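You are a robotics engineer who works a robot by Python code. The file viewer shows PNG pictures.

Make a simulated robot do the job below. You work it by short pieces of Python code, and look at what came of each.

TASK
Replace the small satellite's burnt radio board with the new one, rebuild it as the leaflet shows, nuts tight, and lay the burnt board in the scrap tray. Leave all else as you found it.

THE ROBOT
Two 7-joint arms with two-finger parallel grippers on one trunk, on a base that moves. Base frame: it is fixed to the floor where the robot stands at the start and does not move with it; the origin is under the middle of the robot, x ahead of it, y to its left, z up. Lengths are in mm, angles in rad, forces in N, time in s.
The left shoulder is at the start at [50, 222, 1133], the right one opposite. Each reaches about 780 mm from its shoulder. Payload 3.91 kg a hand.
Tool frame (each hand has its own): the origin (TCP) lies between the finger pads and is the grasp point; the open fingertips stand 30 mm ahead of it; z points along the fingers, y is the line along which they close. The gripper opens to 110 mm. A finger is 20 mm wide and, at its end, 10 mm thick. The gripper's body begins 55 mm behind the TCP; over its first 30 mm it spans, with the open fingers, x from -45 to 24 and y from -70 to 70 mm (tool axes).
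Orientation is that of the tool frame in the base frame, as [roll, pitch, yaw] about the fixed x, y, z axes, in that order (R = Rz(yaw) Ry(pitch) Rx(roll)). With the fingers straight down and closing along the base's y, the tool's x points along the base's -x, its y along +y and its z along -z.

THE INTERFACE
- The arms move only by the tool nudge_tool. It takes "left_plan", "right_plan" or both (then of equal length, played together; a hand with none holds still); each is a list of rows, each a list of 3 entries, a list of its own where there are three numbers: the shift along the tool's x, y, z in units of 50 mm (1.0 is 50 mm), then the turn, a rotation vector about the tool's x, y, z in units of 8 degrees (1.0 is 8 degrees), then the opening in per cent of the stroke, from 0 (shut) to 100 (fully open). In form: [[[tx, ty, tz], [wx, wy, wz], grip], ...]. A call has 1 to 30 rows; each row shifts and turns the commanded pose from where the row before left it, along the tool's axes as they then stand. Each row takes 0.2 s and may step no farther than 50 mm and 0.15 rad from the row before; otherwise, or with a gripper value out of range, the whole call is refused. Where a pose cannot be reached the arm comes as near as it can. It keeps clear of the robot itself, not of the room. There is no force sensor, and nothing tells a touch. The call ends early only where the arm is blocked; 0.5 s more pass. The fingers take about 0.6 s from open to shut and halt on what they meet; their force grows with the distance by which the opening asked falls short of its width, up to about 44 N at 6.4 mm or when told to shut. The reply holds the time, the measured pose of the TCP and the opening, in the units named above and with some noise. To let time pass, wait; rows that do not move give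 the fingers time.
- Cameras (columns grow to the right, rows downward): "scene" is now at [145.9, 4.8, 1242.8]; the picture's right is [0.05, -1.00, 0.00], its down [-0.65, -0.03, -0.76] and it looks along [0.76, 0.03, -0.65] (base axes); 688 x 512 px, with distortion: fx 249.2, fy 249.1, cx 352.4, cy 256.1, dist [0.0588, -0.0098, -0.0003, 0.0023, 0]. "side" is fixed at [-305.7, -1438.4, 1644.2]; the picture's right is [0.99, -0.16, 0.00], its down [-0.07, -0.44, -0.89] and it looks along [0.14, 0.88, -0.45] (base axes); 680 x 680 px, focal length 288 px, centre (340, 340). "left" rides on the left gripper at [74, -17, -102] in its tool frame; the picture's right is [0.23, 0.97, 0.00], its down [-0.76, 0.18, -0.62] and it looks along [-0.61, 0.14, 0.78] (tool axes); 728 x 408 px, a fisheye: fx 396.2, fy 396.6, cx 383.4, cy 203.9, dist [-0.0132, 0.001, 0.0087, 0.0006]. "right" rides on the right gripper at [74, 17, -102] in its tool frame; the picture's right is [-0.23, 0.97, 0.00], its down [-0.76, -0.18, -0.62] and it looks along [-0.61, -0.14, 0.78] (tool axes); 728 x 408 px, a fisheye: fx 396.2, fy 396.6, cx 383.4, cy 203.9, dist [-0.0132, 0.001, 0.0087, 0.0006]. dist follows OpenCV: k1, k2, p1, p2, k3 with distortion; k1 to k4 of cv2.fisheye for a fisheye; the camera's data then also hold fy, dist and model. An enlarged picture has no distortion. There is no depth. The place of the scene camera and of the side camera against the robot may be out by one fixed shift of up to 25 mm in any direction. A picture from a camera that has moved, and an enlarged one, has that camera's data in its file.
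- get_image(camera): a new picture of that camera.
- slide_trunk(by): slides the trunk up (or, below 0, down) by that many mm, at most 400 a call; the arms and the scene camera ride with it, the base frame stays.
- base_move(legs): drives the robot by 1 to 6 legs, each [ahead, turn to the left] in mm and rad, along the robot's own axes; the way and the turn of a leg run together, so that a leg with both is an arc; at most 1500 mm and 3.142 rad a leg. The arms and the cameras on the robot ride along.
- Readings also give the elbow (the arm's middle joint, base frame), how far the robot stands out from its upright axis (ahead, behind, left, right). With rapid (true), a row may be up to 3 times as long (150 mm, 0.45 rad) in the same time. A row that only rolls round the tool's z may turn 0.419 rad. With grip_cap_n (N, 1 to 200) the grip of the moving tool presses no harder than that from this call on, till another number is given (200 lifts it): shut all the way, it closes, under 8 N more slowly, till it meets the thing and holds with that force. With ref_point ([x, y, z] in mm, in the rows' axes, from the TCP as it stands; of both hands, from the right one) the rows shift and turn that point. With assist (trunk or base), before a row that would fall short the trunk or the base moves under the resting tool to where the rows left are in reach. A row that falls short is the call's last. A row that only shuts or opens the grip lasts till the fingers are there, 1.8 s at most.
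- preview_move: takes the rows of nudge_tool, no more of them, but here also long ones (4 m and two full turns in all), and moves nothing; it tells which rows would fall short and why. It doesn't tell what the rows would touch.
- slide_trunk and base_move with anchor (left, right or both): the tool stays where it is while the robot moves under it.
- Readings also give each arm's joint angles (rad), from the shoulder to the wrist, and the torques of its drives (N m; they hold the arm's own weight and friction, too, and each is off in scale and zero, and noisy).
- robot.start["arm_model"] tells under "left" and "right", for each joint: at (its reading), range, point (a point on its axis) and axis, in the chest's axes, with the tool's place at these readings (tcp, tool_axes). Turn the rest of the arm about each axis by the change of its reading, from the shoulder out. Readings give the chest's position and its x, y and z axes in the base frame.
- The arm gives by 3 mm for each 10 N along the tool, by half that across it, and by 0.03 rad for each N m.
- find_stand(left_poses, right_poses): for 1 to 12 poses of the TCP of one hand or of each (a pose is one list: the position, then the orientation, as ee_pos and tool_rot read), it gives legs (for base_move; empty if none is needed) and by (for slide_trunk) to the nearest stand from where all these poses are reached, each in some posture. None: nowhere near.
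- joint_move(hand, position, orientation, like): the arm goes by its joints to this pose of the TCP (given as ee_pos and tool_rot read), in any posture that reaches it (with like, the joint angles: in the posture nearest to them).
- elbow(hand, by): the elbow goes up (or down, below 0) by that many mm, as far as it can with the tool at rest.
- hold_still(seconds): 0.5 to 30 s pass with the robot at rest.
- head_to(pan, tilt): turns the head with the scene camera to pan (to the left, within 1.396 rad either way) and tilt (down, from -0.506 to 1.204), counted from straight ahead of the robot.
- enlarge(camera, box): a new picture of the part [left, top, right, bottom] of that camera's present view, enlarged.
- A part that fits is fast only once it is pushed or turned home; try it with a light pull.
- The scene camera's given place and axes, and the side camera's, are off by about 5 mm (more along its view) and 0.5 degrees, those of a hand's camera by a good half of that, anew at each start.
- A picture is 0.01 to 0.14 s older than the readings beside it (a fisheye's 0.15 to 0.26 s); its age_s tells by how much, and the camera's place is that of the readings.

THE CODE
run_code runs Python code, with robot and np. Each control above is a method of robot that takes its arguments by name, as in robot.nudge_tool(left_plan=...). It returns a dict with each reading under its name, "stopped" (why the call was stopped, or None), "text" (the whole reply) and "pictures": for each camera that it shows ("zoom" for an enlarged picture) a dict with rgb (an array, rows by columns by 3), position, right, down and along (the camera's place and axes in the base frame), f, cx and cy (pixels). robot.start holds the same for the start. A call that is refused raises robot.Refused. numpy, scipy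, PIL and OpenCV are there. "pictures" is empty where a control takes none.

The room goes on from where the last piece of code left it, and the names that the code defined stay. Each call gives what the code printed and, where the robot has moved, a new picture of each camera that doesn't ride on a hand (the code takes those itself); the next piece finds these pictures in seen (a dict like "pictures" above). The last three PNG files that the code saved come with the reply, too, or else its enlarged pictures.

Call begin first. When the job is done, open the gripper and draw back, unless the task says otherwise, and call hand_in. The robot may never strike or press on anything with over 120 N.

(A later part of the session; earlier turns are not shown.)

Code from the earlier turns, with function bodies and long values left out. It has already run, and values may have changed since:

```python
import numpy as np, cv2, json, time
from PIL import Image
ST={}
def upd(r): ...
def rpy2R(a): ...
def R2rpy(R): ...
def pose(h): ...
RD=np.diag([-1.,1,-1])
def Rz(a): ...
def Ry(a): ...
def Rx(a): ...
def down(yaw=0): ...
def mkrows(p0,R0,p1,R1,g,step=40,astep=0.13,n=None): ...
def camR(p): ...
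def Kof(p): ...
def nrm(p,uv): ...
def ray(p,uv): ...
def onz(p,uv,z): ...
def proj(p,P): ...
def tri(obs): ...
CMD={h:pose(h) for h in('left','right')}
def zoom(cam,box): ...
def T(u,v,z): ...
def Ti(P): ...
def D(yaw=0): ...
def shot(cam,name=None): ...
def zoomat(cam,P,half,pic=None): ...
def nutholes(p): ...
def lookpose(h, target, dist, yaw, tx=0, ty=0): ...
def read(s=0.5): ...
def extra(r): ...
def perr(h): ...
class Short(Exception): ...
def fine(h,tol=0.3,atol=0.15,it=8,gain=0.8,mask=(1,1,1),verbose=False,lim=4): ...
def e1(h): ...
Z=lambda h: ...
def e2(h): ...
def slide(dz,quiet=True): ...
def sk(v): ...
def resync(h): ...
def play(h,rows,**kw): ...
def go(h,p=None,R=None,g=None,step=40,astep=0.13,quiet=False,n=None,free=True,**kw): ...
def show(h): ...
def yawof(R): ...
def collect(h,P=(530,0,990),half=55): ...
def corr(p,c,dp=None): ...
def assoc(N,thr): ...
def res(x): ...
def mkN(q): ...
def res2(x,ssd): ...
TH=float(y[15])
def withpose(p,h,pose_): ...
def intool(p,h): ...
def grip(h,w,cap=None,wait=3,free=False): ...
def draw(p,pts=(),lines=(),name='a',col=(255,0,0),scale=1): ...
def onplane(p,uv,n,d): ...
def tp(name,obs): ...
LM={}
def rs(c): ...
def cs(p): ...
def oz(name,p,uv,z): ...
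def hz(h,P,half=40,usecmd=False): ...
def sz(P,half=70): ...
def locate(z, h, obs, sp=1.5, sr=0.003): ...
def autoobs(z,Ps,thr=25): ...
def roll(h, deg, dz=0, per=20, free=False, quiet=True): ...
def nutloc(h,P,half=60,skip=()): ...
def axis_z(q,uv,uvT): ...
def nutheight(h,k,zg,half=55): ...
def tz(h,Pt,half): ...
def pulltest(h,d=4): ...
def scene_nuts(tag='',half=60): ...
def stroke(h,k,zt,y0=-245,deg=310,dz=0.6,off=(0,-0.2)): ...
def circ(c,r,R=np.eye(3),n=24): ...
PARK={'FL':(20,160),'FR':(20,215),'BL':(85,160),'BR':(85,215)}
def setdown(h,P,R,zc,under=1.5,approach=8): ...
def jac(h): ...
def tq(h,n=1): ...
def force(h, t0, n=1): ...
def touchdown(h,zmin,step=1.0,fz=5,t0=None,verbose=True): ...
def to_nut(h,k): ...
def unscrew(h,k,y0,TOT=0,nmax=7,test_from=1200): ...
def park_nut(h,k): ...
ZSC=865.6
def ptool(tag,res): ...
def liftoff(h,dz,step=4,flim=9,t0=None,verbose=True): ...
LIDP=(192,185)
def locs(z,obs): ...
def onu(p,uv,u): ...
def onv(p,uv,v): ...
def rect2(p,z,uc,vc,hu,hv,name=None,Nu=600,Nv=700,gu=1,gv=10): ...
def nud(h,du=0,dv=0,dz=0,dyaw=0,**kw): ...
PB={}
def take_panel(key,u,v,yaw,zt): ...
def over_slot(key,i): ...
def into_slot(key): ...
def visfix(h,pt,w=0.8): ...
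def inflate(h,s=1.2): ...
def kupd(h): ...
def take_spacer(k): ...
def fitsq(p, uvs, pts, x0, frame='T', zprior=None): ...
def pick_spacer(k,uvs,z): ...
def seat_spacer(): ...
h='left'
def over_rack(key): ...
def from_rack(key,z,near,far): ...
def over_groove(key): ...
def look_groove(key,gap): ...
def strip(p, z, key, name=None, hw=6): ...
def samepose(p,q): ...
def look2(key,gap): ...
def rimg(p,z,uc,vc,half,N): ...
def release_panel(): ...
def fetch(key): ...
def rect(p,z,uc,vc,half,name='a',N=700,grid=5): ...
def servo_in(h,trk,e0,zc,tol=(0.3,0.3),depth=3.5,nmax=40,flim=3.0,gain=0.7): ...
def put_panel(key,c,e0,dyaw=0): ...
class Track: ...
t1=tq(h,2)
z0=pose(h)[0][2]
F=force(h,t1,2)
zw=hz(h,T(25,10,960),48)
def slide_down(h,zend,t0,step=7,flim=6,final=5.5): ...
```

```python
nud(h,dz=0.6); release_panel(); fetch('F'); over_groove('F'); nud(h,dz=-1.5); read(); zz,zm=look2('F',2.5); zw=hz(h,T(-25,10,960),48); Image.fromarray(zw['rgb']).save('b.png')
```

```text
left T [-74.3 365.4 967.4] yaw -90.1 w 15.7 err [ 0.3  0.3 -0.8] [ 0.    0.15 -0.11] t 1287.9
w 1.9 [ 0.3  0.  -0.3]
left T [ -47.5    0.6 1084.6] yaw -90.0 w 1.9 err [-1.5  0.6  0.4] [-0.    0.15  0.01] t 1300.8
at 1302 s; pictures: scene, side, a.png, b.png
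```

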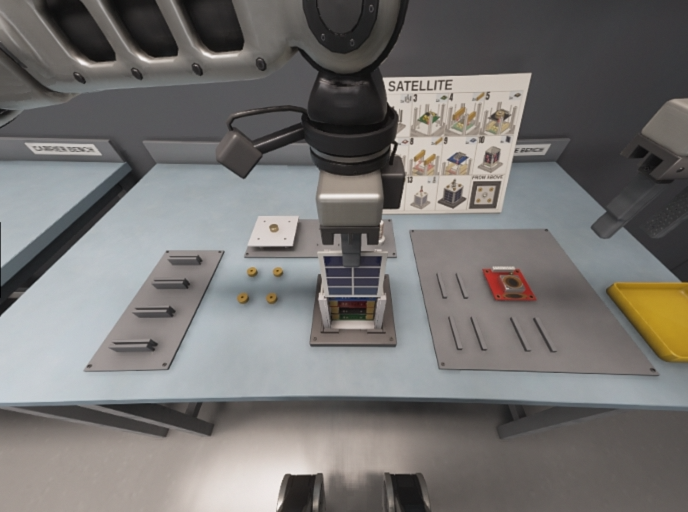

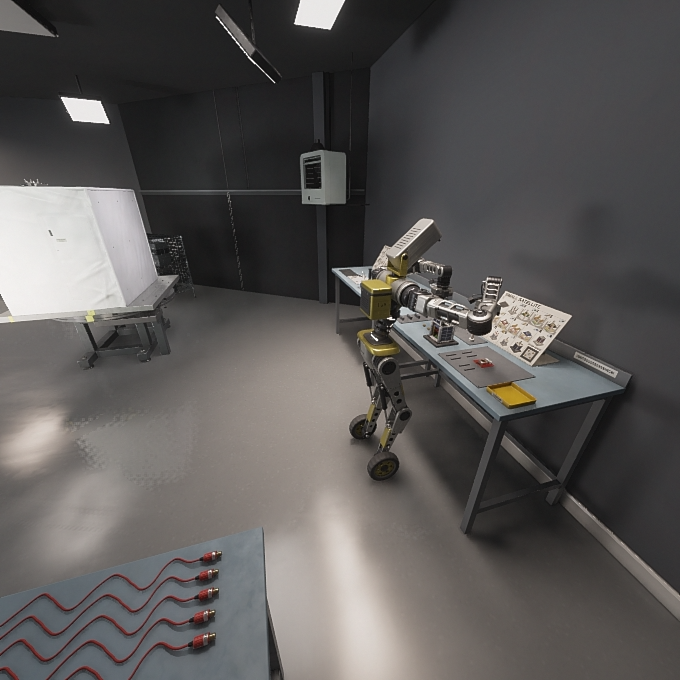

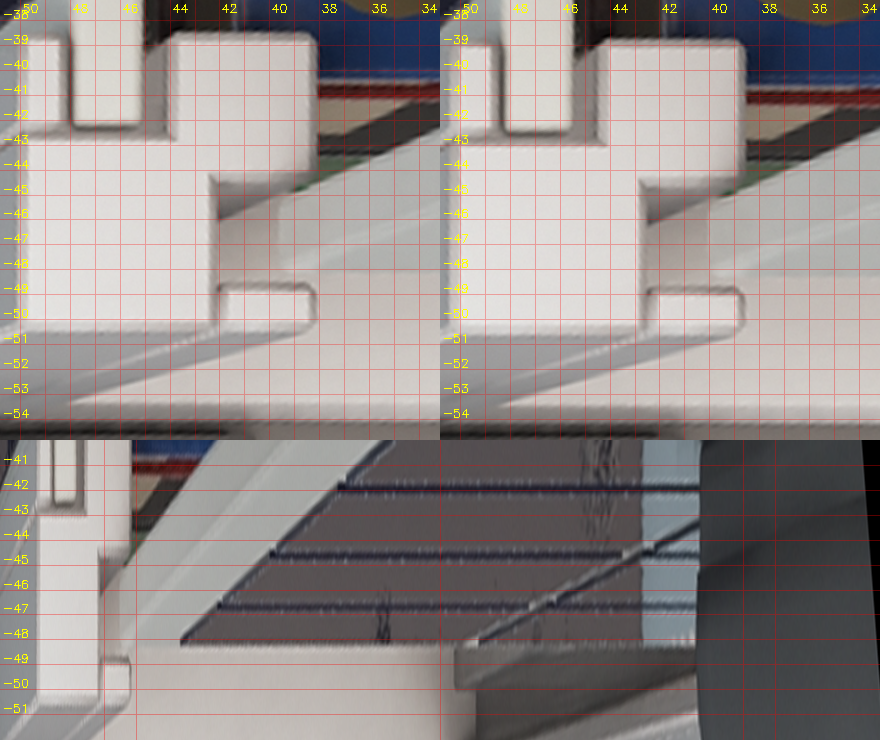

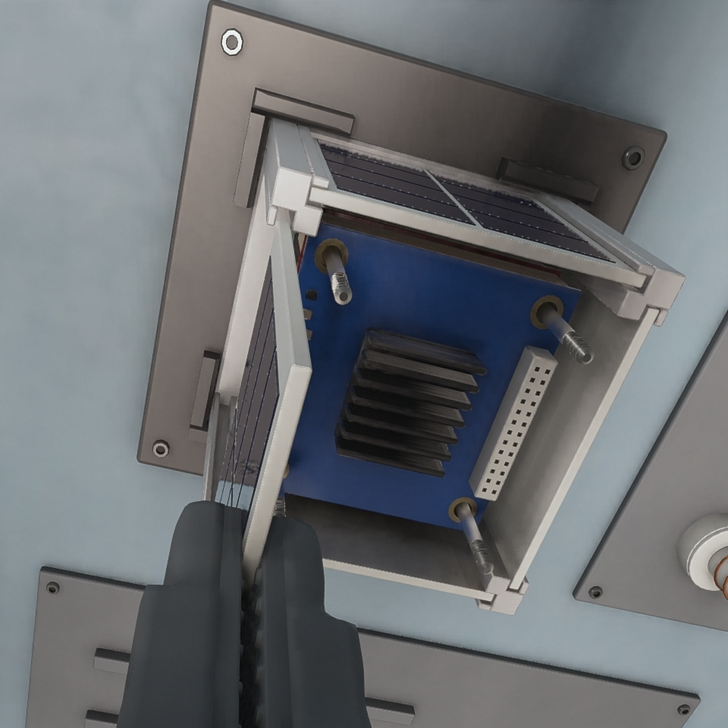

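```python
trk=Track(h,(-45.5,46),966.3,half=4.5)
ok,t0=servo_in(h,trk,(-0.44,-1.55),966.3+PB['F'],tol=(0.33,0.45)); print(ok)
if ok: ok=slide_down(h,869.9+PB['F'],t0); print(ok,869.9+PB['F'])
zs=sz(T(-20,0,930),80); Image.fromarray(zs['rgb']).save('a.png')
```

```text
z-zc 2.6 e [-0.34 -1.45] sc 1.00 -> dz -0.7 F [ 0.1  0.3 -0.3]
  z-zc 1.9 e [-0.84 -0.1 ] sc 1.00 -> dz -0.7 F [-0. -0.  0.]
  z-zc 1.2 e [ 0.21 -0.1 ] sc 1.00 -> dz -0.7 F [ 0.1 -0.  -0.3]
  z-zc 0.5 e [ 0.26 -0.15] sc 1.00 -> dz -0.7 F [-0.  -0.   0.2]
  z-zc -0.2 e [-0.74 -0.1 ] sc 0.99 -> dz 0 F [ 0.3  0.3 -0.2]
  z-zc -0.2 e [0.31 1.  ] sc 0.94 -> dz 0 F [-0.  -0.2 -0. ]
  z-zc -0.2 e [ 0.36 -0.2 ] sc 0.99 -> dz 0 F [0.1 0.  0.1]
  z-zc -0.2 e [-0.64 -0.1 ] sc 0.99 -> dz 0 F [0.1 0.  0.3]
  z-zc -0.2 e [ 0.36 -0.05] sc 0.99 -> dz 0 F [ 0.2  0.  -0.2]
  z-zc -0.2 e [ 0.41 -0.05] sc 0.99 -> dz 0 F [-0.   0.   0.2]
  z-zc -0.2 e [-0.59 -0.05] sc 0.99 -> dz 0 F [ 0.   0.1 -0. ]
  z-zc -0.2 e [-0.59 -0.05] sc 0.99 -> dz 0 F [-0.   0.   0.4]
  z-zc -0.2 e [0.41 0.05] sc 0.99 -> dz 0 F [0.1 0.1 0.1]
  z-zc -0.2 e [-0.59  0.05] sc 0.99 -> dz 0 F [0.1 0.1 0.2]
  z-zc -0.2 e [-0.59  0.05] sc 0.99 -> dz 0 F [0.2 0.1 0.1]
  z-zc -0.2 e [ 0.51 -0.05] sc 0.99 -> dz 0 F [-0.  -0.1  0.2]
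  z-zc -0.2 e [ 0.51 -1.05] sc 1.00 -> dz 0 F [0.2 0.2 0.2]
  z-zc -0.2 e [0.51 0.05] sc 0.99 -> dz 0 F [-0.1 -0.1  0.4]
  z-zc -0.2 e [-0.64  0.15] sc 0.99 -> dz 0 F [0.  0.1 0.3]
  z-zc -0.2 e [-0.54  0.2 ] sc 0.99 -> dz 0 F [ 0.3  0.1 -0.1]
  z-zc -0.2 e [0.56 0.1 ] sc 0.99 -> dz 0 F [0.  0.2 0.3]
  z-zc -0.2 e [-0.44  0.1 ] sc 0.99 -> dz 0 F [0.  0.  0.4]
  z-zc -0.2 e [-0.44  0.1 ] sc 0.99 -> dz 0 F [ 0.3 -0.   0.1]
  z-zc -0.2 e [-0.44  0.15] sc 0.99 -> dz 0 F [ 0.1 -0.1 -0.1]
  z-zc -0.2 e [ 0.51 -0.85] sc 1.00 -> dz 0 F [0.1 0.2 0.2]
  z-zc -0.2 e [0.56 0.2 ] sc 0.99 -> dz 0 F [0.2 0.2 0.1]
  z-zc -0.2 e [0.51 0.15] sc 0.99 -> dz 0 F [0.2 0.1 0. ]
  z-zc -0.2 e [-0.44  0.  ] sc 0.99 -> dz 0 F [ 0.1  0.1 -0.6]
  z-zc -0.2 e [-0.44  0.05] sc 0.99 -> dz 0 F [0.1 0.2 0.2]
  z-zc -0.2 e [-0.39  0.  ] sc 0.99 -> dz 0 F [0.  0.  0.2]
  z-zc -0.2 e [0.61 0.05] sc 0.99 -> dz 0 F [ 0.   0.2 -0.1]
  z-zc -0.2 e [0.61 0.05] sc 0.99 -> dz 0 F [0.1 0.1 0.2]
  z-zc -0.2 e [0.61 0.05] sc 0.99 -> dz 0 F [ 0.2 -0.1 -0.2]
  z-zc -0.2 e [-0.39  0.05] sc 0.99 -> dz 0 F [ 0.2 -0.   0.2]
  z-zc -0.2 e [-0.39  0.05] sc 0.99 -> dz 0 F [ 0.2  0.1 -0.2]
  z-zc -0.2 e [-0.39  0.1 ] sc 0.99 -> dz 0 F [ 0.2 -0.  -0. ]
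  z-zc -0.2 e [-0.39  0.1 ] sc 0.99 -> dz 0 F [ 0.2 -0.1  0.1]
  z-zc -0.2 e [0.61 0.15] sc 0.99 -> dz 0 F [ 0.2 -0.   0. ]
  z-zc -0.2 e [-0.39  0.15] sc 0.99 -> dz 0 F [-0.  0. -0.]
  z-zc -0.2 e [-0.39  0.15] sc 0.99 -> dz 0 F [ 0.  -0.1  0.4]
False
at 1340 s; pictures: scene, side, a.png
```

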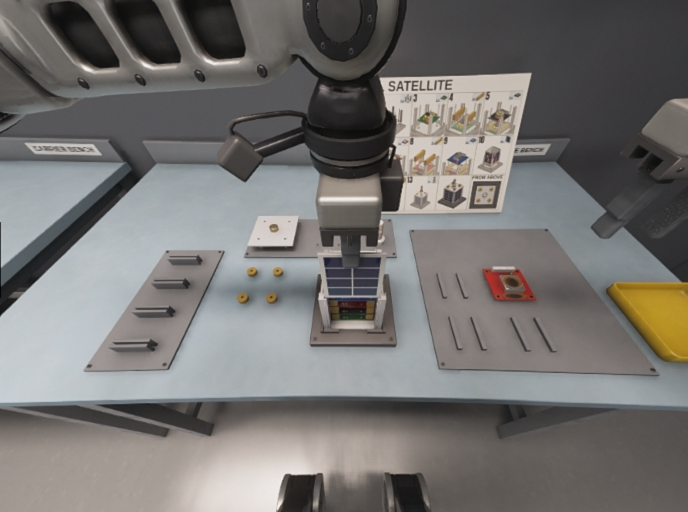

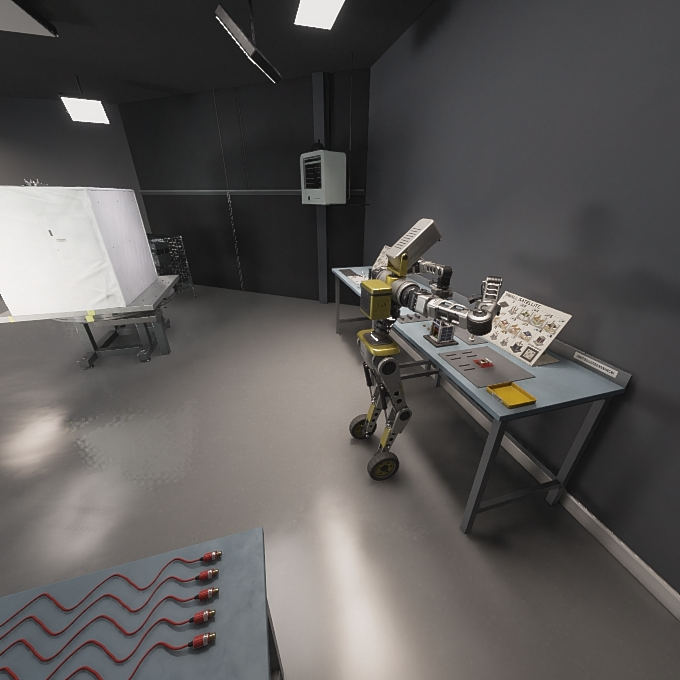

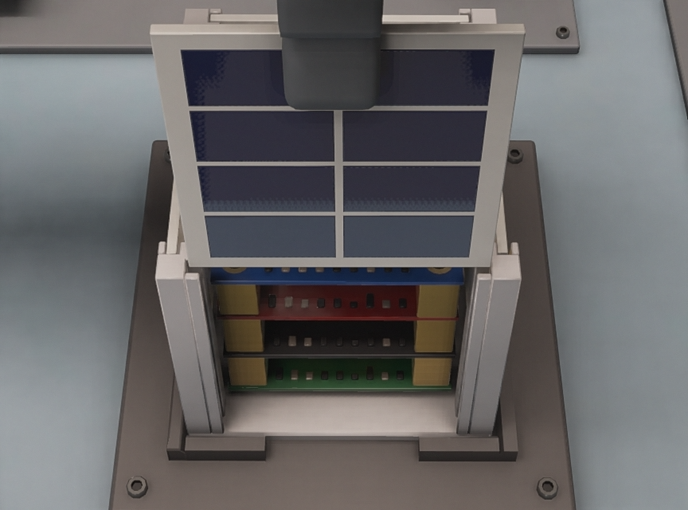

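```python
ok,t0=servo_in(h,trk,(-0.44,-1.55),966.3+PB['F'],tol=(0.46,0.5),nmax=25); print(ok)
if ok: ok=slide_down(h,869.9+PB['F'],t0); print(ok,869.9+PB['F'])
zs=sz(T(-20,0,930),80); Image.fromarray(zs['rgb']).save('a.png')
```

```text
z-zc -0.2 e [ 0.66 -0.75] sc 1.00 -> dz 0 F [ 0.1  0.2 -0. ]
  z-zc -0.2 e [-0.29  0.25] sc 0.99 -> dz -0.7 F [ 0.1 -0.  -0.2]
  z-zc -0.9 e [0.71 0.2 ] sc 0.98 -> dz 0 F [ 0.1  0.1 -0.7]
  z-zc -0.9 e [0.76 0.25] sc 0.98 -> dz 0 F [0.1 0.1 0.5]
  z-zc -0.9 e [-0.24  0.25] sc 0.98 -> dz -0.7 F [ 0.1 -0.  -0.5]
  z-zc -1.6 e [0. 0.] sc 1.00 -> dz -0.7 F [ 0.  -0.  -0.5]
  z-zc -2.3 e [0. 0.] sc 1.00 -> dz -0.7 F [-0.   0.2  0. ]
  z-zc -3.0 e [0. 0.] sc 1.00 -> dz -0.7 F [ 0.1 -0.1 -0.5]
True
   z 985.6 meas 986.5 F [0.5 0.6 0.2]
   z 984.4 meas 984.6 F [ 0.5  0.7 -0. ]
   z 983.2 meas 984.7 F [ 0.6  0.6 -0. ]
   z 982.0 meas 983.1 F [ 1.1 -0.6 -1.7]
   z 980.8 meas 982.0 F [0.5 0.5 0.5]
   z 979.6 meas 980.5 F [0.8 0.2 0.1]
   z 978.4 meas 980.4 F [-0.1  1.3  5.8]
True 983.7794295157217
at 1363 s; pictures: scene, side, a.png
```

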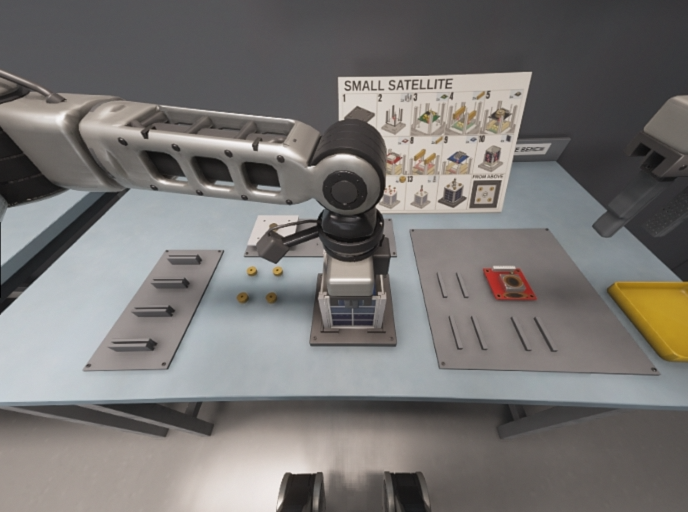

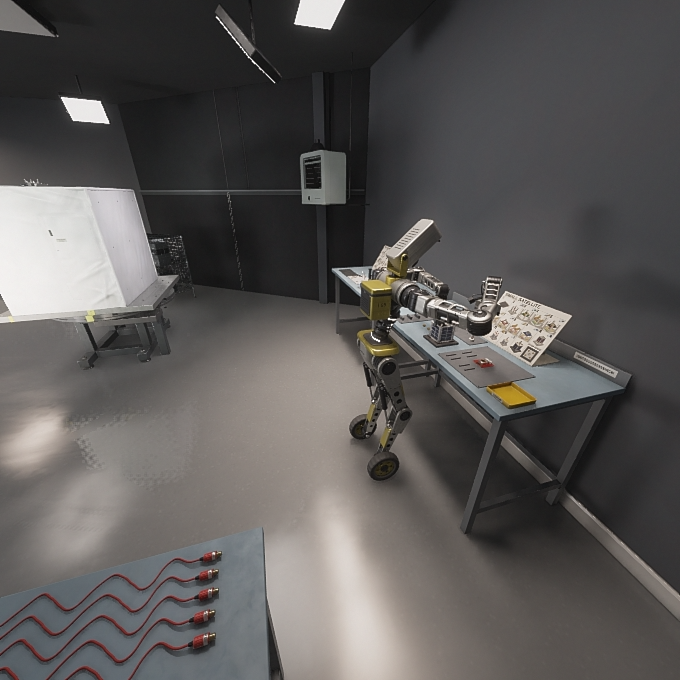

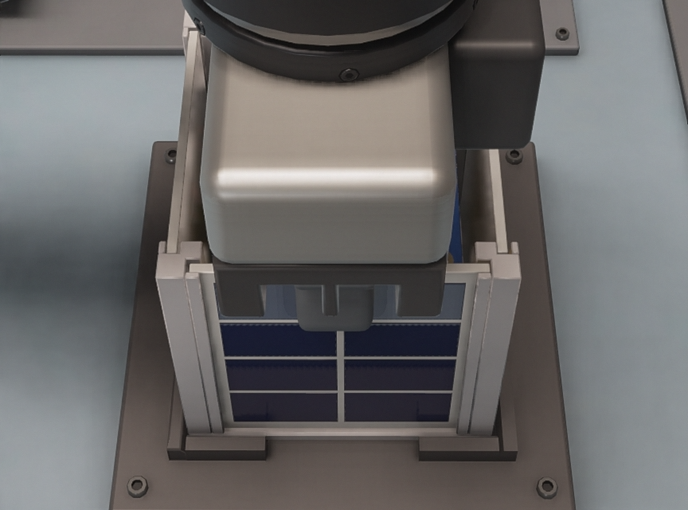

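```python
release_panel(); go(h,T(45,0,1075),Rz(TH)@Ry(22)@RD,g=60); read(); z=hz(h,T(0,0,955),48); Image.fromarray(z['rgb']).save('a.png')
go(h,T(45,60,1075),D(0),quiet=True); go(h,T(*LIDP,1050),D(0),g=50/1.1,quiet=True); go(h,T(*LIDP,950),D(0),step=25); read()
z=hz(h,T(LIDP[0]-5,LIDP[1],880),48); Image.fromarray(z['rgb']).save('b.png')
```

```text
left T [  44.3   -1.4 1074.2] yaw -0.1 w 66.4 err [-0.7 -1.4 -0.8] [ 0.19  0.23 -0.16] t 1370.4
left T [191.5 185.9 951.2] yaw 0.1 w 50.0 err [-0.5  0.9  1.2] [0.03 0.   0.15] t 1374.9
at 1375 s; pictures: scene, side, a.png, b.png
```

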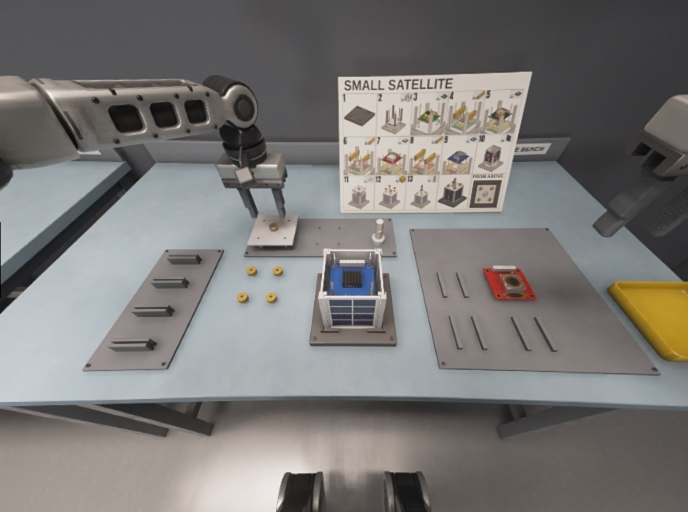

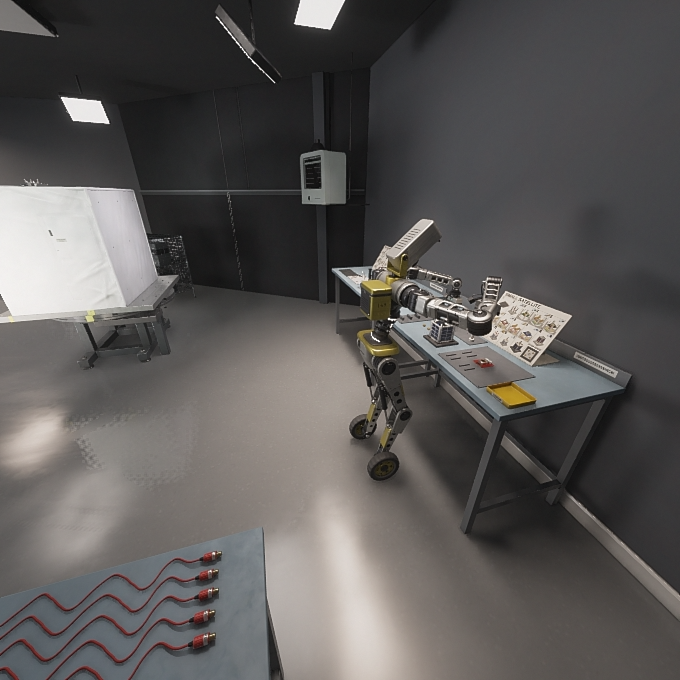

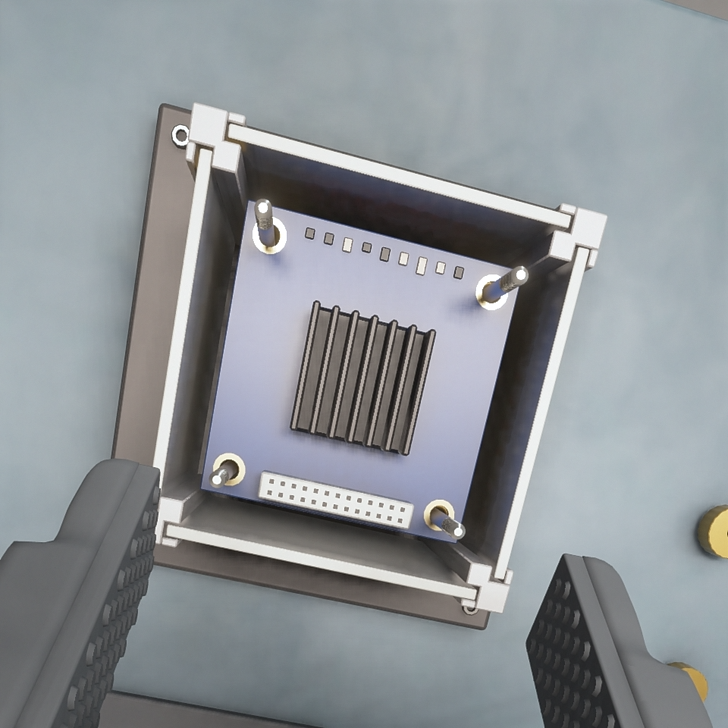

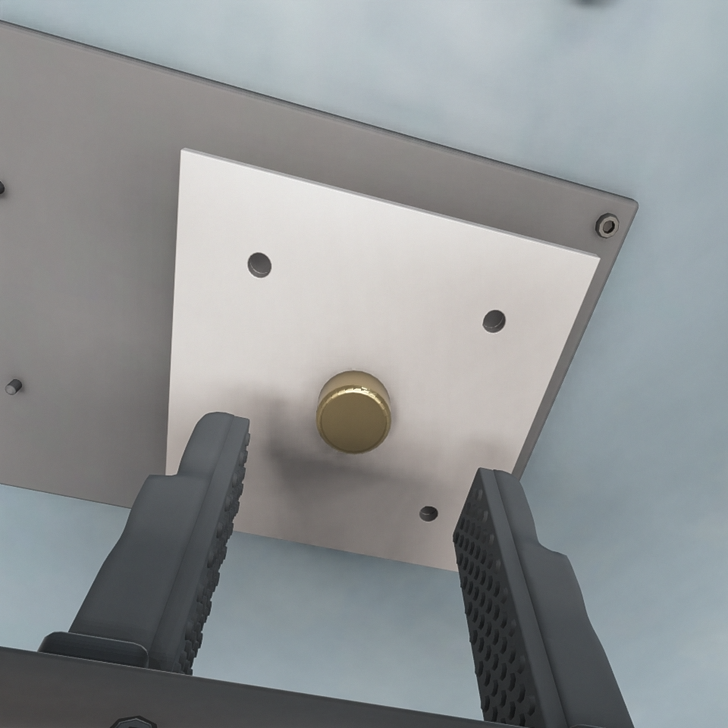

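```python
xn,e=fitsq(z,[(494,321),(259.5,265),(428.5,514),(181,151),(600,259)],[(-30,30,0),(-30,-30,0),(30,30,0),(-50,-50,0),(-50,50,0)],[*LIDP,880,0]); print(xn,e)
go(h,T(xn[0],xn[1],922),D(xn[3]),g=32/1.1,step=10); go(h,T(xn[0],xn[1],915),D(xn[3]),step=3)
ok=touchdown(h,906,step=1,fz=3); print(ok); nud(h,dz=2.8); read(); t0=tq(h,2)
w=grip(h,0,cap=200,wait=5); print('w',w,force(h,t0,2).round(1)); assert 16<w<21
nud(h,dz=10,step=3); nud(h,dz=1075-CMD[h][0][2],step=20,free=True)
go(h,T(0,0,1075),D(0),step=20); go(h,T(0,0,1052),D(0),step=6); go(h,T(0,0,1043),D(0),step=3); read()
zi=hz(h,T(-30,0,985),52); Image.fromarray(zi['rgb']).save('a.png')
zs=sz(T(-15,0,985),60); Image.fromarray(zs['rgb']).save('b.png')
```

```text
[191.87  185.03  881.142   0.463] 0.9791610753417217
left T [192.2 185.  923.3] yaw 0.1 w 31.8 err [ 0.3 -0.   1.3] [ 0.03  0.   -0.32] t 1376.3
left T [191.6 184.4 916.4] yaw 0.1 w 31.8 err [-0.3 -0.7  1.4] [ 0.03 -0.11 -0.32] t 1377.2
   z 914.3 meas 914.7 F [-0.2 -0.   0.1]
   z 913.3 meas 913.8 F [ 0.  -0.2  0. ]
   z 912.3 meas 912.7 F [-0.3  0.1  0.1]
   z 911.3 meas 912.6 F [ 0.4  0.1 -0.4]
   z 910.3 meas 912.1 F [1.1 0.2 2.4]
   z 909.3 meas 912.0 F [-0.2 -0.8  3.7]
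True
w 19.0 [ 0.1  0.4 -1. ]
left T [  -0.5    0.  1074.8] yaw -0.0 w 19.0 err [-0.5  0.  -0.2] [ 0.15  0.11 -0.03] t 1390.0
left T [   0.1    0.  1051.8] yaw 0.1 w 19.0 err [ 0.1  0.  -0.2] [0.03 0.11 0.09] t 1391.2
left T [   1.1   -0.2 1041.4] yaw 0.1 w 19.0 err [ 1.1 -0.2 -1.6] [0.15 0.11 0.09] t 1392.1
at 1393 s; pictures: scene, side, a.png, b.png
```

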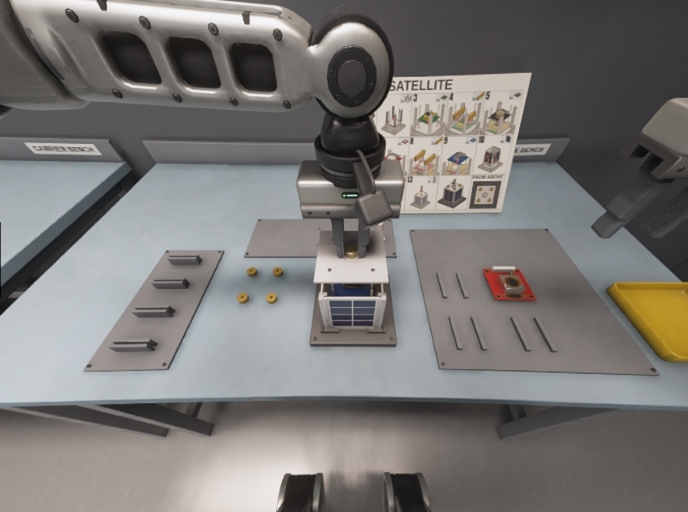

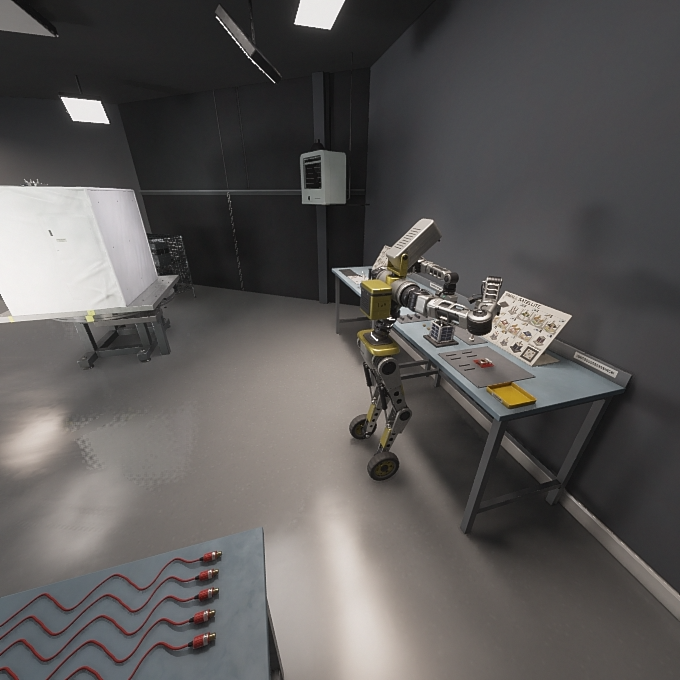

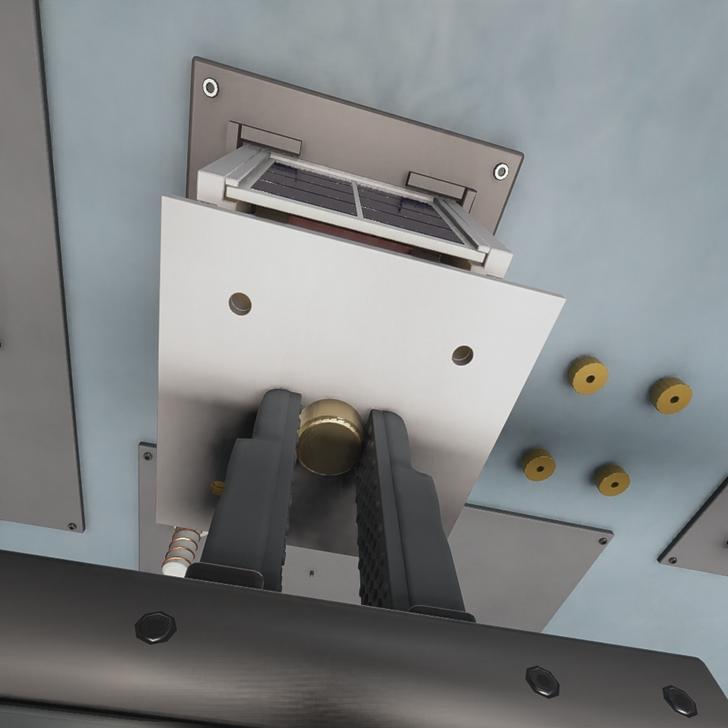

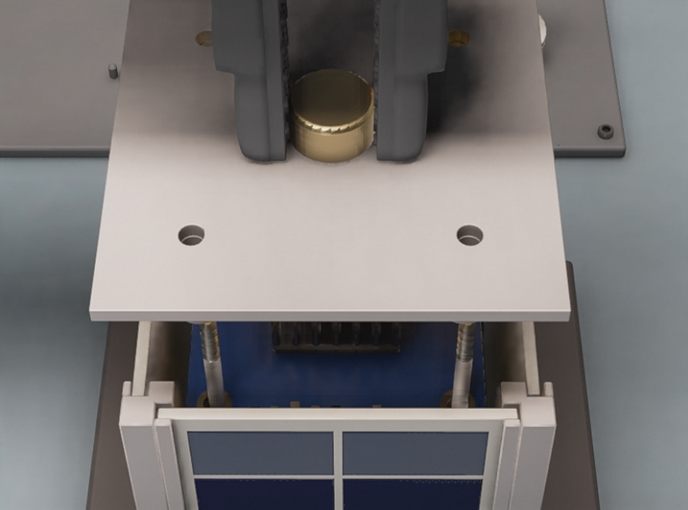

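```python
q,pt,Rt=ptool('n',locate(zi,h,[((210.5,87.5),T(-66,-66,ZSC)),((501,172),T(-66,66,ZSC)),((198.5,170),T(-50,-50,966.3)),((513,253),T(-50,50,966.3)),((147.5,456),LM['bmFR'])]))
x1,e=fitsq(q,[(462.5,355),(240,303.5),(162,196),(566,298),(156,522)],[(-30,30,0),(-30,-30,0),(-50,-50,0),(-50,50,0),(50,-50,0)],[0,0,1010,0]); print(x1,e)
qs,e=locs(zs,[((120,425),T(-50,50,966.3)),((556,425),T(-50,-50,966.3)),((605,130),LM['bmFR'])]); print(e)
x2,e=fitsq(qs,[(191,235),(470,235),(89.5,311),(571,311)],[(-30,30,0),(-30,-30,0),(-50,50,0),(-50,-50,0)],[0,0,1010,0]); print(x2,e)
```

```text
n vis [   0.41    1.07 1042.74] cmd [   0.18   -0.04 1042.56] rot [ 0.29  0.22 -0.  ] res 0.7
[   0.179    1.319 1011.089    0.134] 1.0998717488596412
0.6967640988816584
[  -0.089    1.503 1011.752    0.089] 0.5419387526929995
at 1393 s; pictures: none, as the robot has not moved
```

```python
nud(h,dv=-1.3,dyaw=-0.1,dz=-1); read(); t0=tq(h,3)
bl=touchdown(h,1030,step=1.2,fz=4,t0=t0); print('blocked',bl)
if not bl:
    ok=slide_down(h,1002.3,t0,step=3,final=7); print(ok)
zs=sz(T(-15,0,960),70); Image.fromarray(zs['rgb']).save('b.png')
```

```text
z 1040.4 meas 1040.3 F [ 0.3  0.  -0.5]
   z 1039.2 meas 1038.9 F [-0.3  0.6  0.9]
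   z 1038.0 meas 1037.7 F [-0.2  0.5  1.1]
   z 1036.8 meas 1037.6 F [-0.3  0.6  1.3]
   z 1035.6 meas 1035.4 F [-0.4  0.6  1.4]
   z 1034.4 meas 1035.0 F [-0.4  0.5  0.9]
   z 1033.2 meas 1033.7 F [-0.2  0.5  0.8]
   z 1032.0 meas 1033.6 F [-0.4  0.6  1.3]
   z 1030.8 meas 1030.2 F [-0.1  0.6  0.7]
blocked False
   z 1004.1 meas 1005.7 F [-0.1  0.7  0.9]
   z 1002.9 meas 1003.1 F [-0.1  0.5  0.5]
   z 1001.7 meas 1002.0 F [1.8 0.1 0.3]
   z 1000.5 meas 1001.5 F [-0.   0.7  4. ]
   z 999.3 meas 1001.0 F [0.4 2.1 5.7]
   z 998.1 meas 1001.0 F [-0.2  1.4  8.3]
True
at 1408 s; pictures: scene, side, b.png
```

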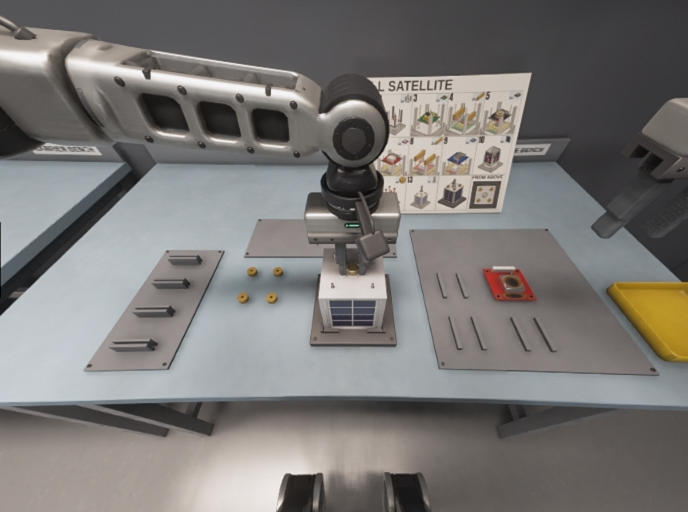

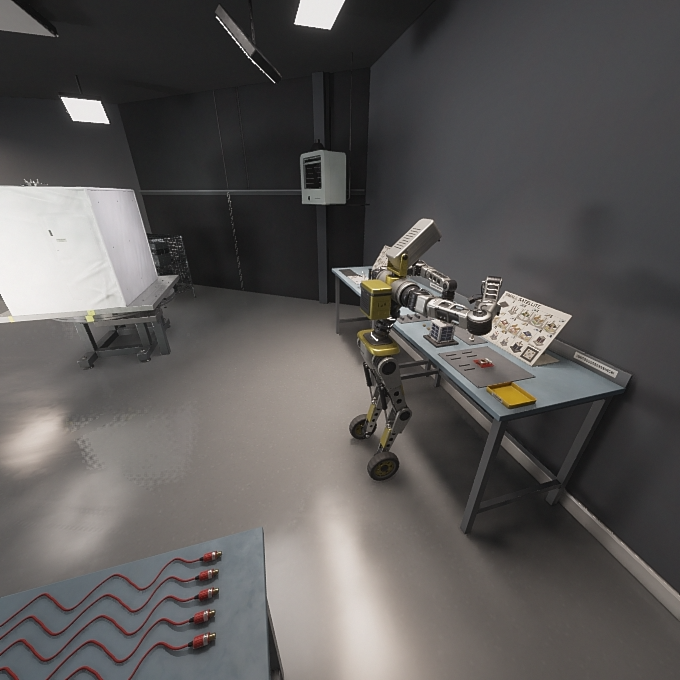

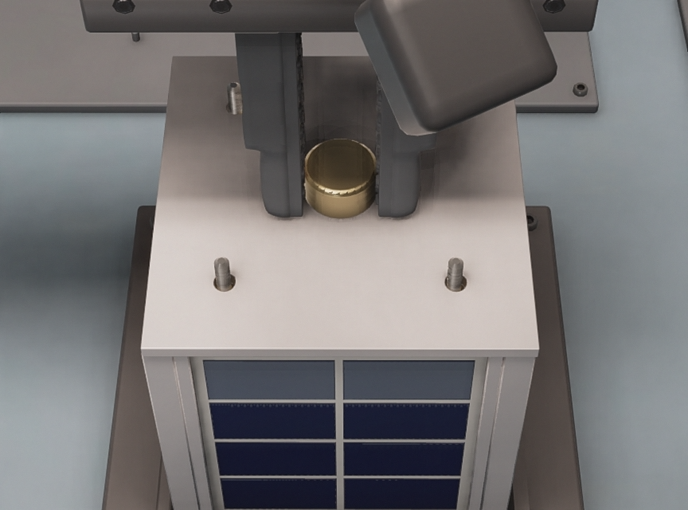

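```python
nud(h,dz=3); grip(h,32); nud(h,dz=20,step=5); nud(h,dz=1045-CMD[h][0][2],step=15,free=True)
def nut_top(z):
    # centre of the nut's top face in a tool-frame picture: fit of the hole
    d=nutholes(z); return d
def over_parked(k):
    P=PARK[k]; go(h,T(*P,1045),D(0),g=32/1.1,step=35,quiet=True); go(h,T(*P,910),D(0),step=25,quiet=True); go(h,T(*P,898),D(0),step=4,quiet=True); read()
    z=hz(h,T(*P,862),22); Image.fromarray(z['rgb']).save('a.png'); return z
z=over_parked('FL'); print(nutholes(z)); zt=intool(z,h)
for d in nutholes(z): print(Ti(onz(z,d[:2],863.3)), onz(zt,d[:2],898-863.3))
zs=sz(T(0,0,960),70); Image.fromarray(zs['rgb']).save('b.png')
```

```text
[(349.13353798925556, 382.384497313891, 1303)]
[ 17.164 159.585 863.3  ] [ 3.138 -0.185 34.7  ]
at 1416 s; pictures: scene, side, a.png, b.png
```

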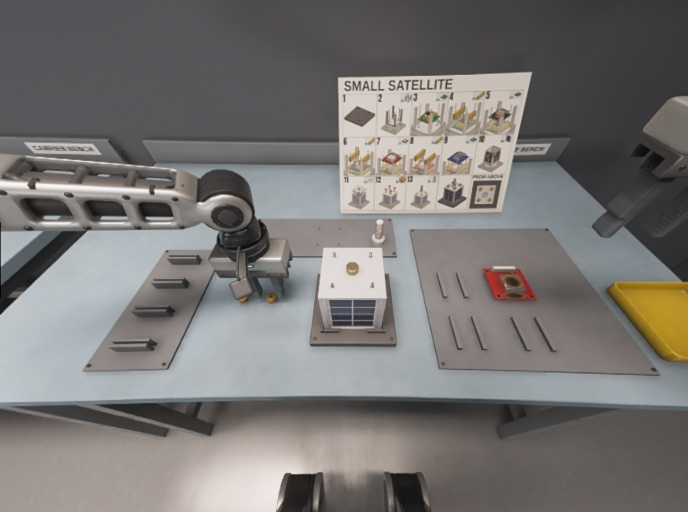

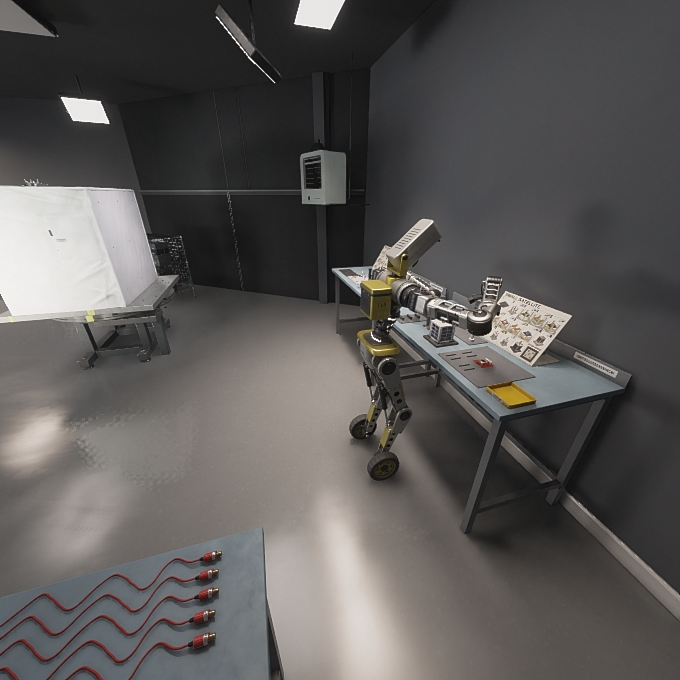

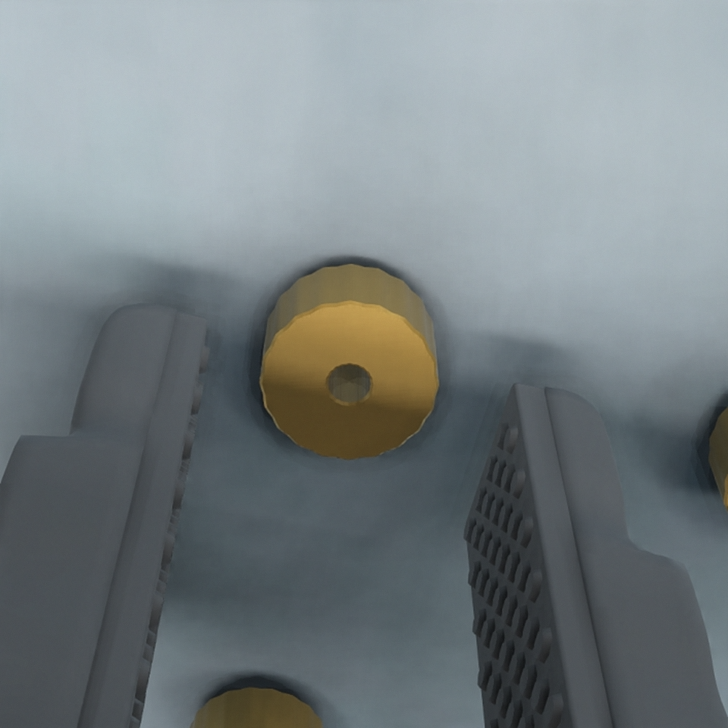

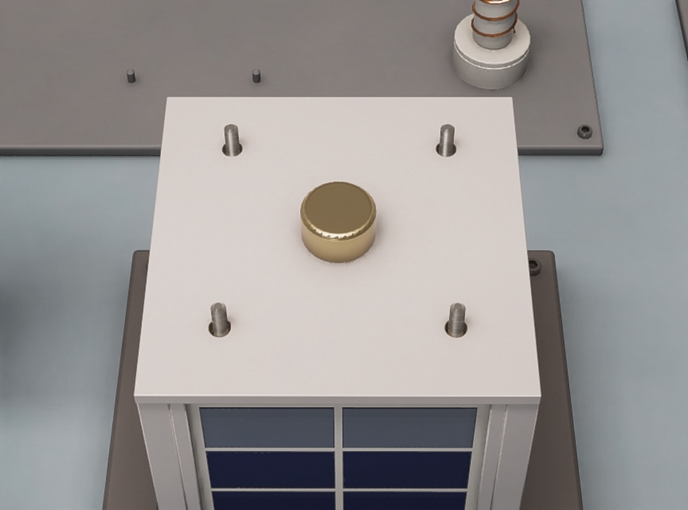

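```python
show('left')
```

```text
left T [ 20.  159.7 899.5] yaw 0.0 w 31.5 err [-0.1 -0.4  1.3] [ 0.08 -0.05  0.03] t 1415.7
at 1416 s; pictures: none, as the robot has not moved
```

```python
h='left'
def nut_in_tool(zt,half=20,save='a.png'):
    z=tz(h,np.array([0,0,zt+3.]),half); det=nutholes(z); 
    Image.fromarray(z['rgb']).save(save)
    out=[]
    for d in det:
        P=onz(z,d[:2],zt); out.append((P.round(2),d[2]))
    return z,out
nud(h,du=-2.8,dv=-0.3,free=True)
go(h,CMD[h][0]*[1,1,0]+[0,0,884.3],step=4,quiet=True); read(); show(h)
z,out=nut_in_tool(21.); print(out)
```

```text
left T [ 17.4 159.3 886.5] yaw -0.1 w 31.5 err [-0.  -0.4  1.8] [ 0.09 -0.05 -0.08] t 1417.8
[(array([-0.13, -0.13, 21.  ]), 1511)]
at 1418 s; pictures: scene, side, a.png
```

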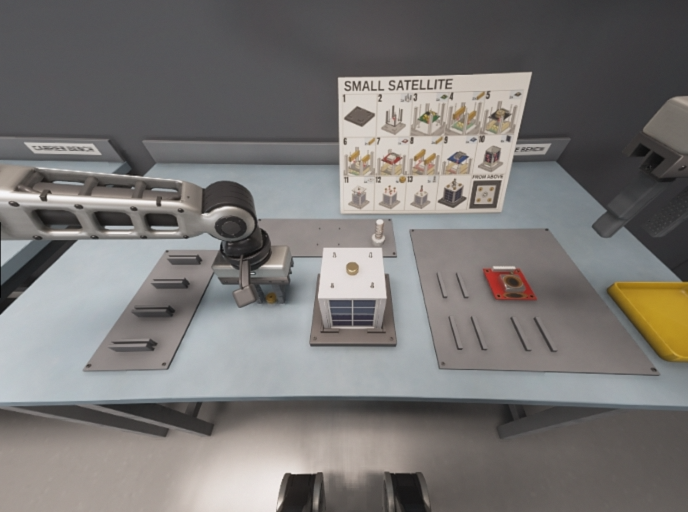

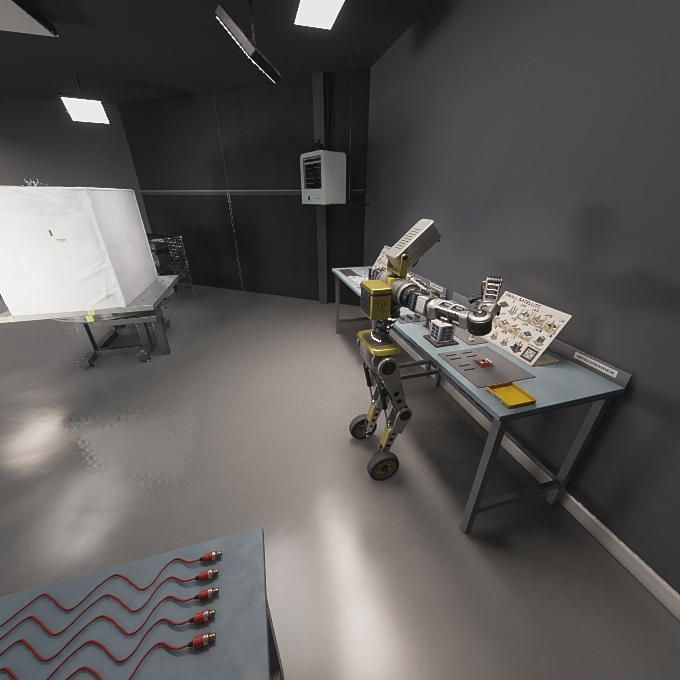

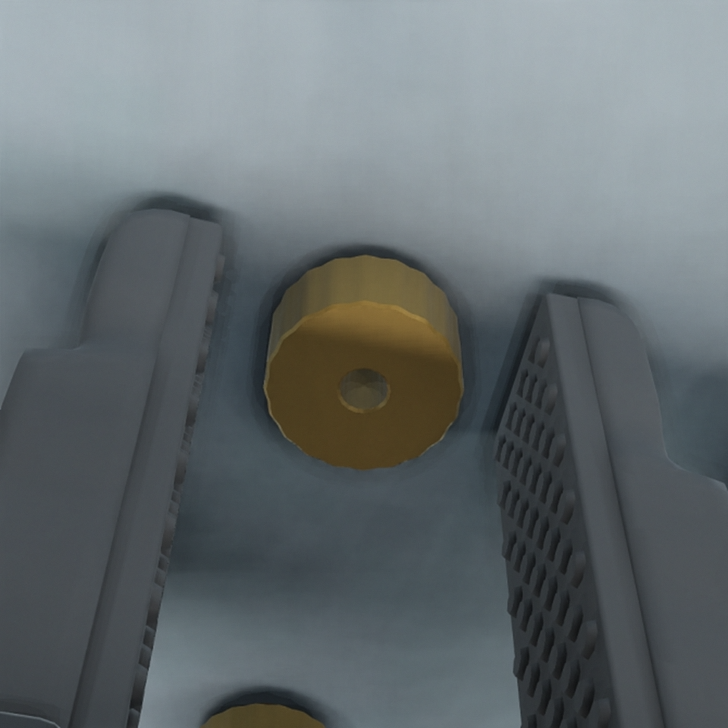

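```python
print(ST['left_joint angles'])
roll(h,-90,free=True); read(); show(h)
z,out=nut_in_tool(21.); print(out)
roll(h,-90,free=True); read(); show(h)
z,out=nut_in_tool(21.,save='b.png'); print(out); print(ST['left_joint angles'])
```

```text
[1.445, 0.728, -1.861, 1.908, 1.349, -1.253, 1.218]
left T [ 17.3 159.2 885.9] yaw -89.9 w 31.5 err [-0.1 -0.5  1.2] [-0.12  0.08  0.14] t 1419.8
[(array([ 0.45,  0.7 , 21.  ]), 1764)]
left T [ 18.  158.1 885.5] yaw 180.0 w 31.5 err [ 0.5 -1.3  0.5] [0.15 0.05 0.02] t 1421.6
[(array([ 2.11, -0.97, 21.  ]), 1602)]
[1.587, 0.686, -2.033, 1.909, 1.424, -1.141, -1.899]
at 1422 s; pictures: scene, side, a.png, b.png
```

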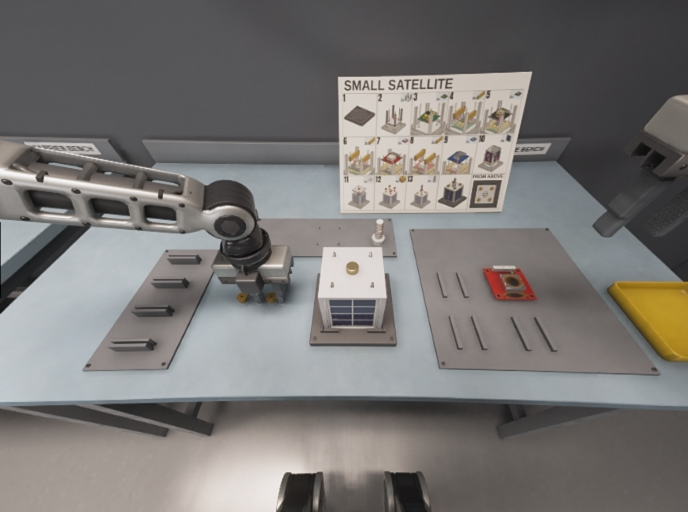

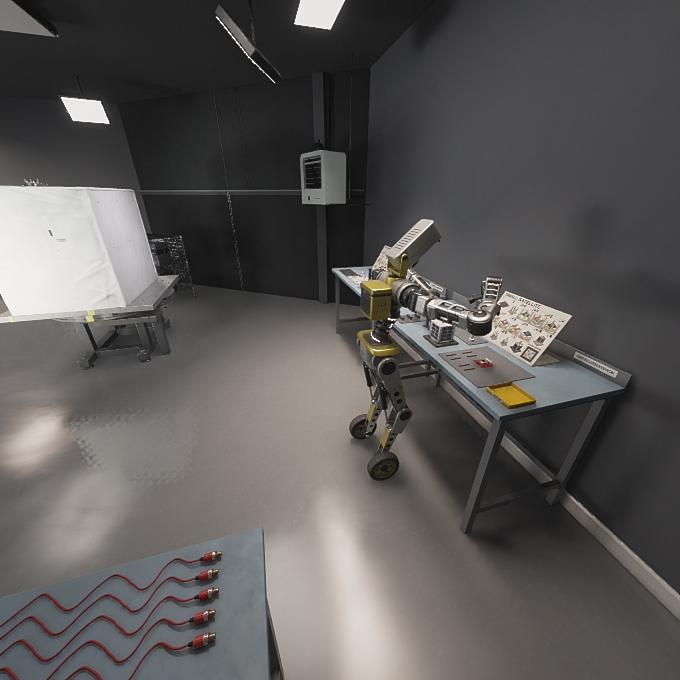

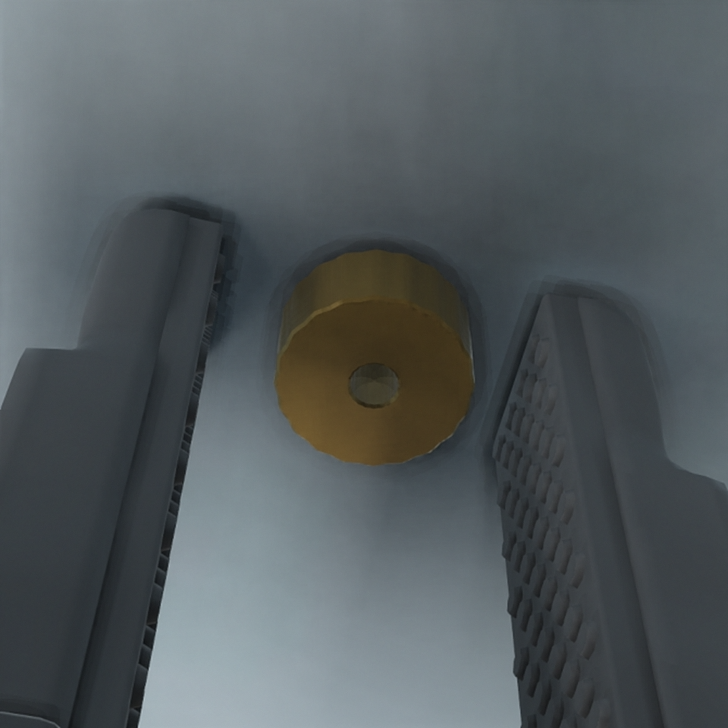

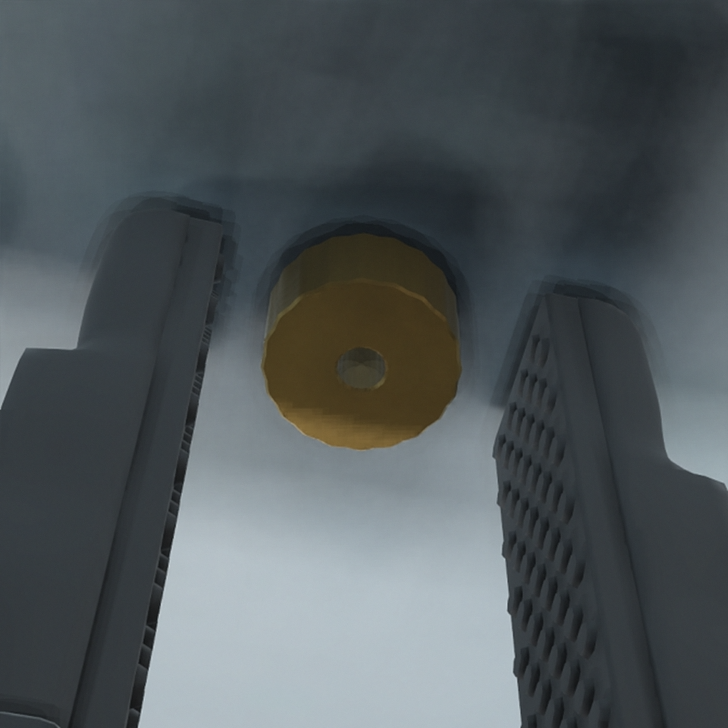

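```python
roll(h,180,free=True); nud(h,du=1.0,dz=-1.0,free=False); read(); show(h)
z,out=nut_in_tool(21.); print(out)
print(grip(h,0,cap=200))
z,out=nut_in_tool(21.); print(out)
go(h,CMD[h][0]+[0,0,25],step=8,quiet=True); read(); show(h)
z,out=nut_in_tool(21.,save='b.png'); print(out)
```

```text
left T [ 19.  159.8 884.1] yaw -0.1 w 31.5 err [0.5 0.3 0.1] [ 0.19  0.05 -0.09] t 1424.9
[(array([ 0.34,  0.08, 21.  ]), 1603)]
17.5
[(array([ 0.08, -0.1 , 21.  ]), 1583)]
left T [ 18.6 159.5 908.6] yaw -0.1 w 17.5 err [ 0.1 -0.  -0.5] [ 0.19  0.05 -0.09] t 1427.7
[(array([-41.58,  -1.52,  21.  ]), 698), (array([ 0.07, -0.  , 21.  ]), 1531)]
at 1428 s; pictures: scene, side, a.png, b.png
```

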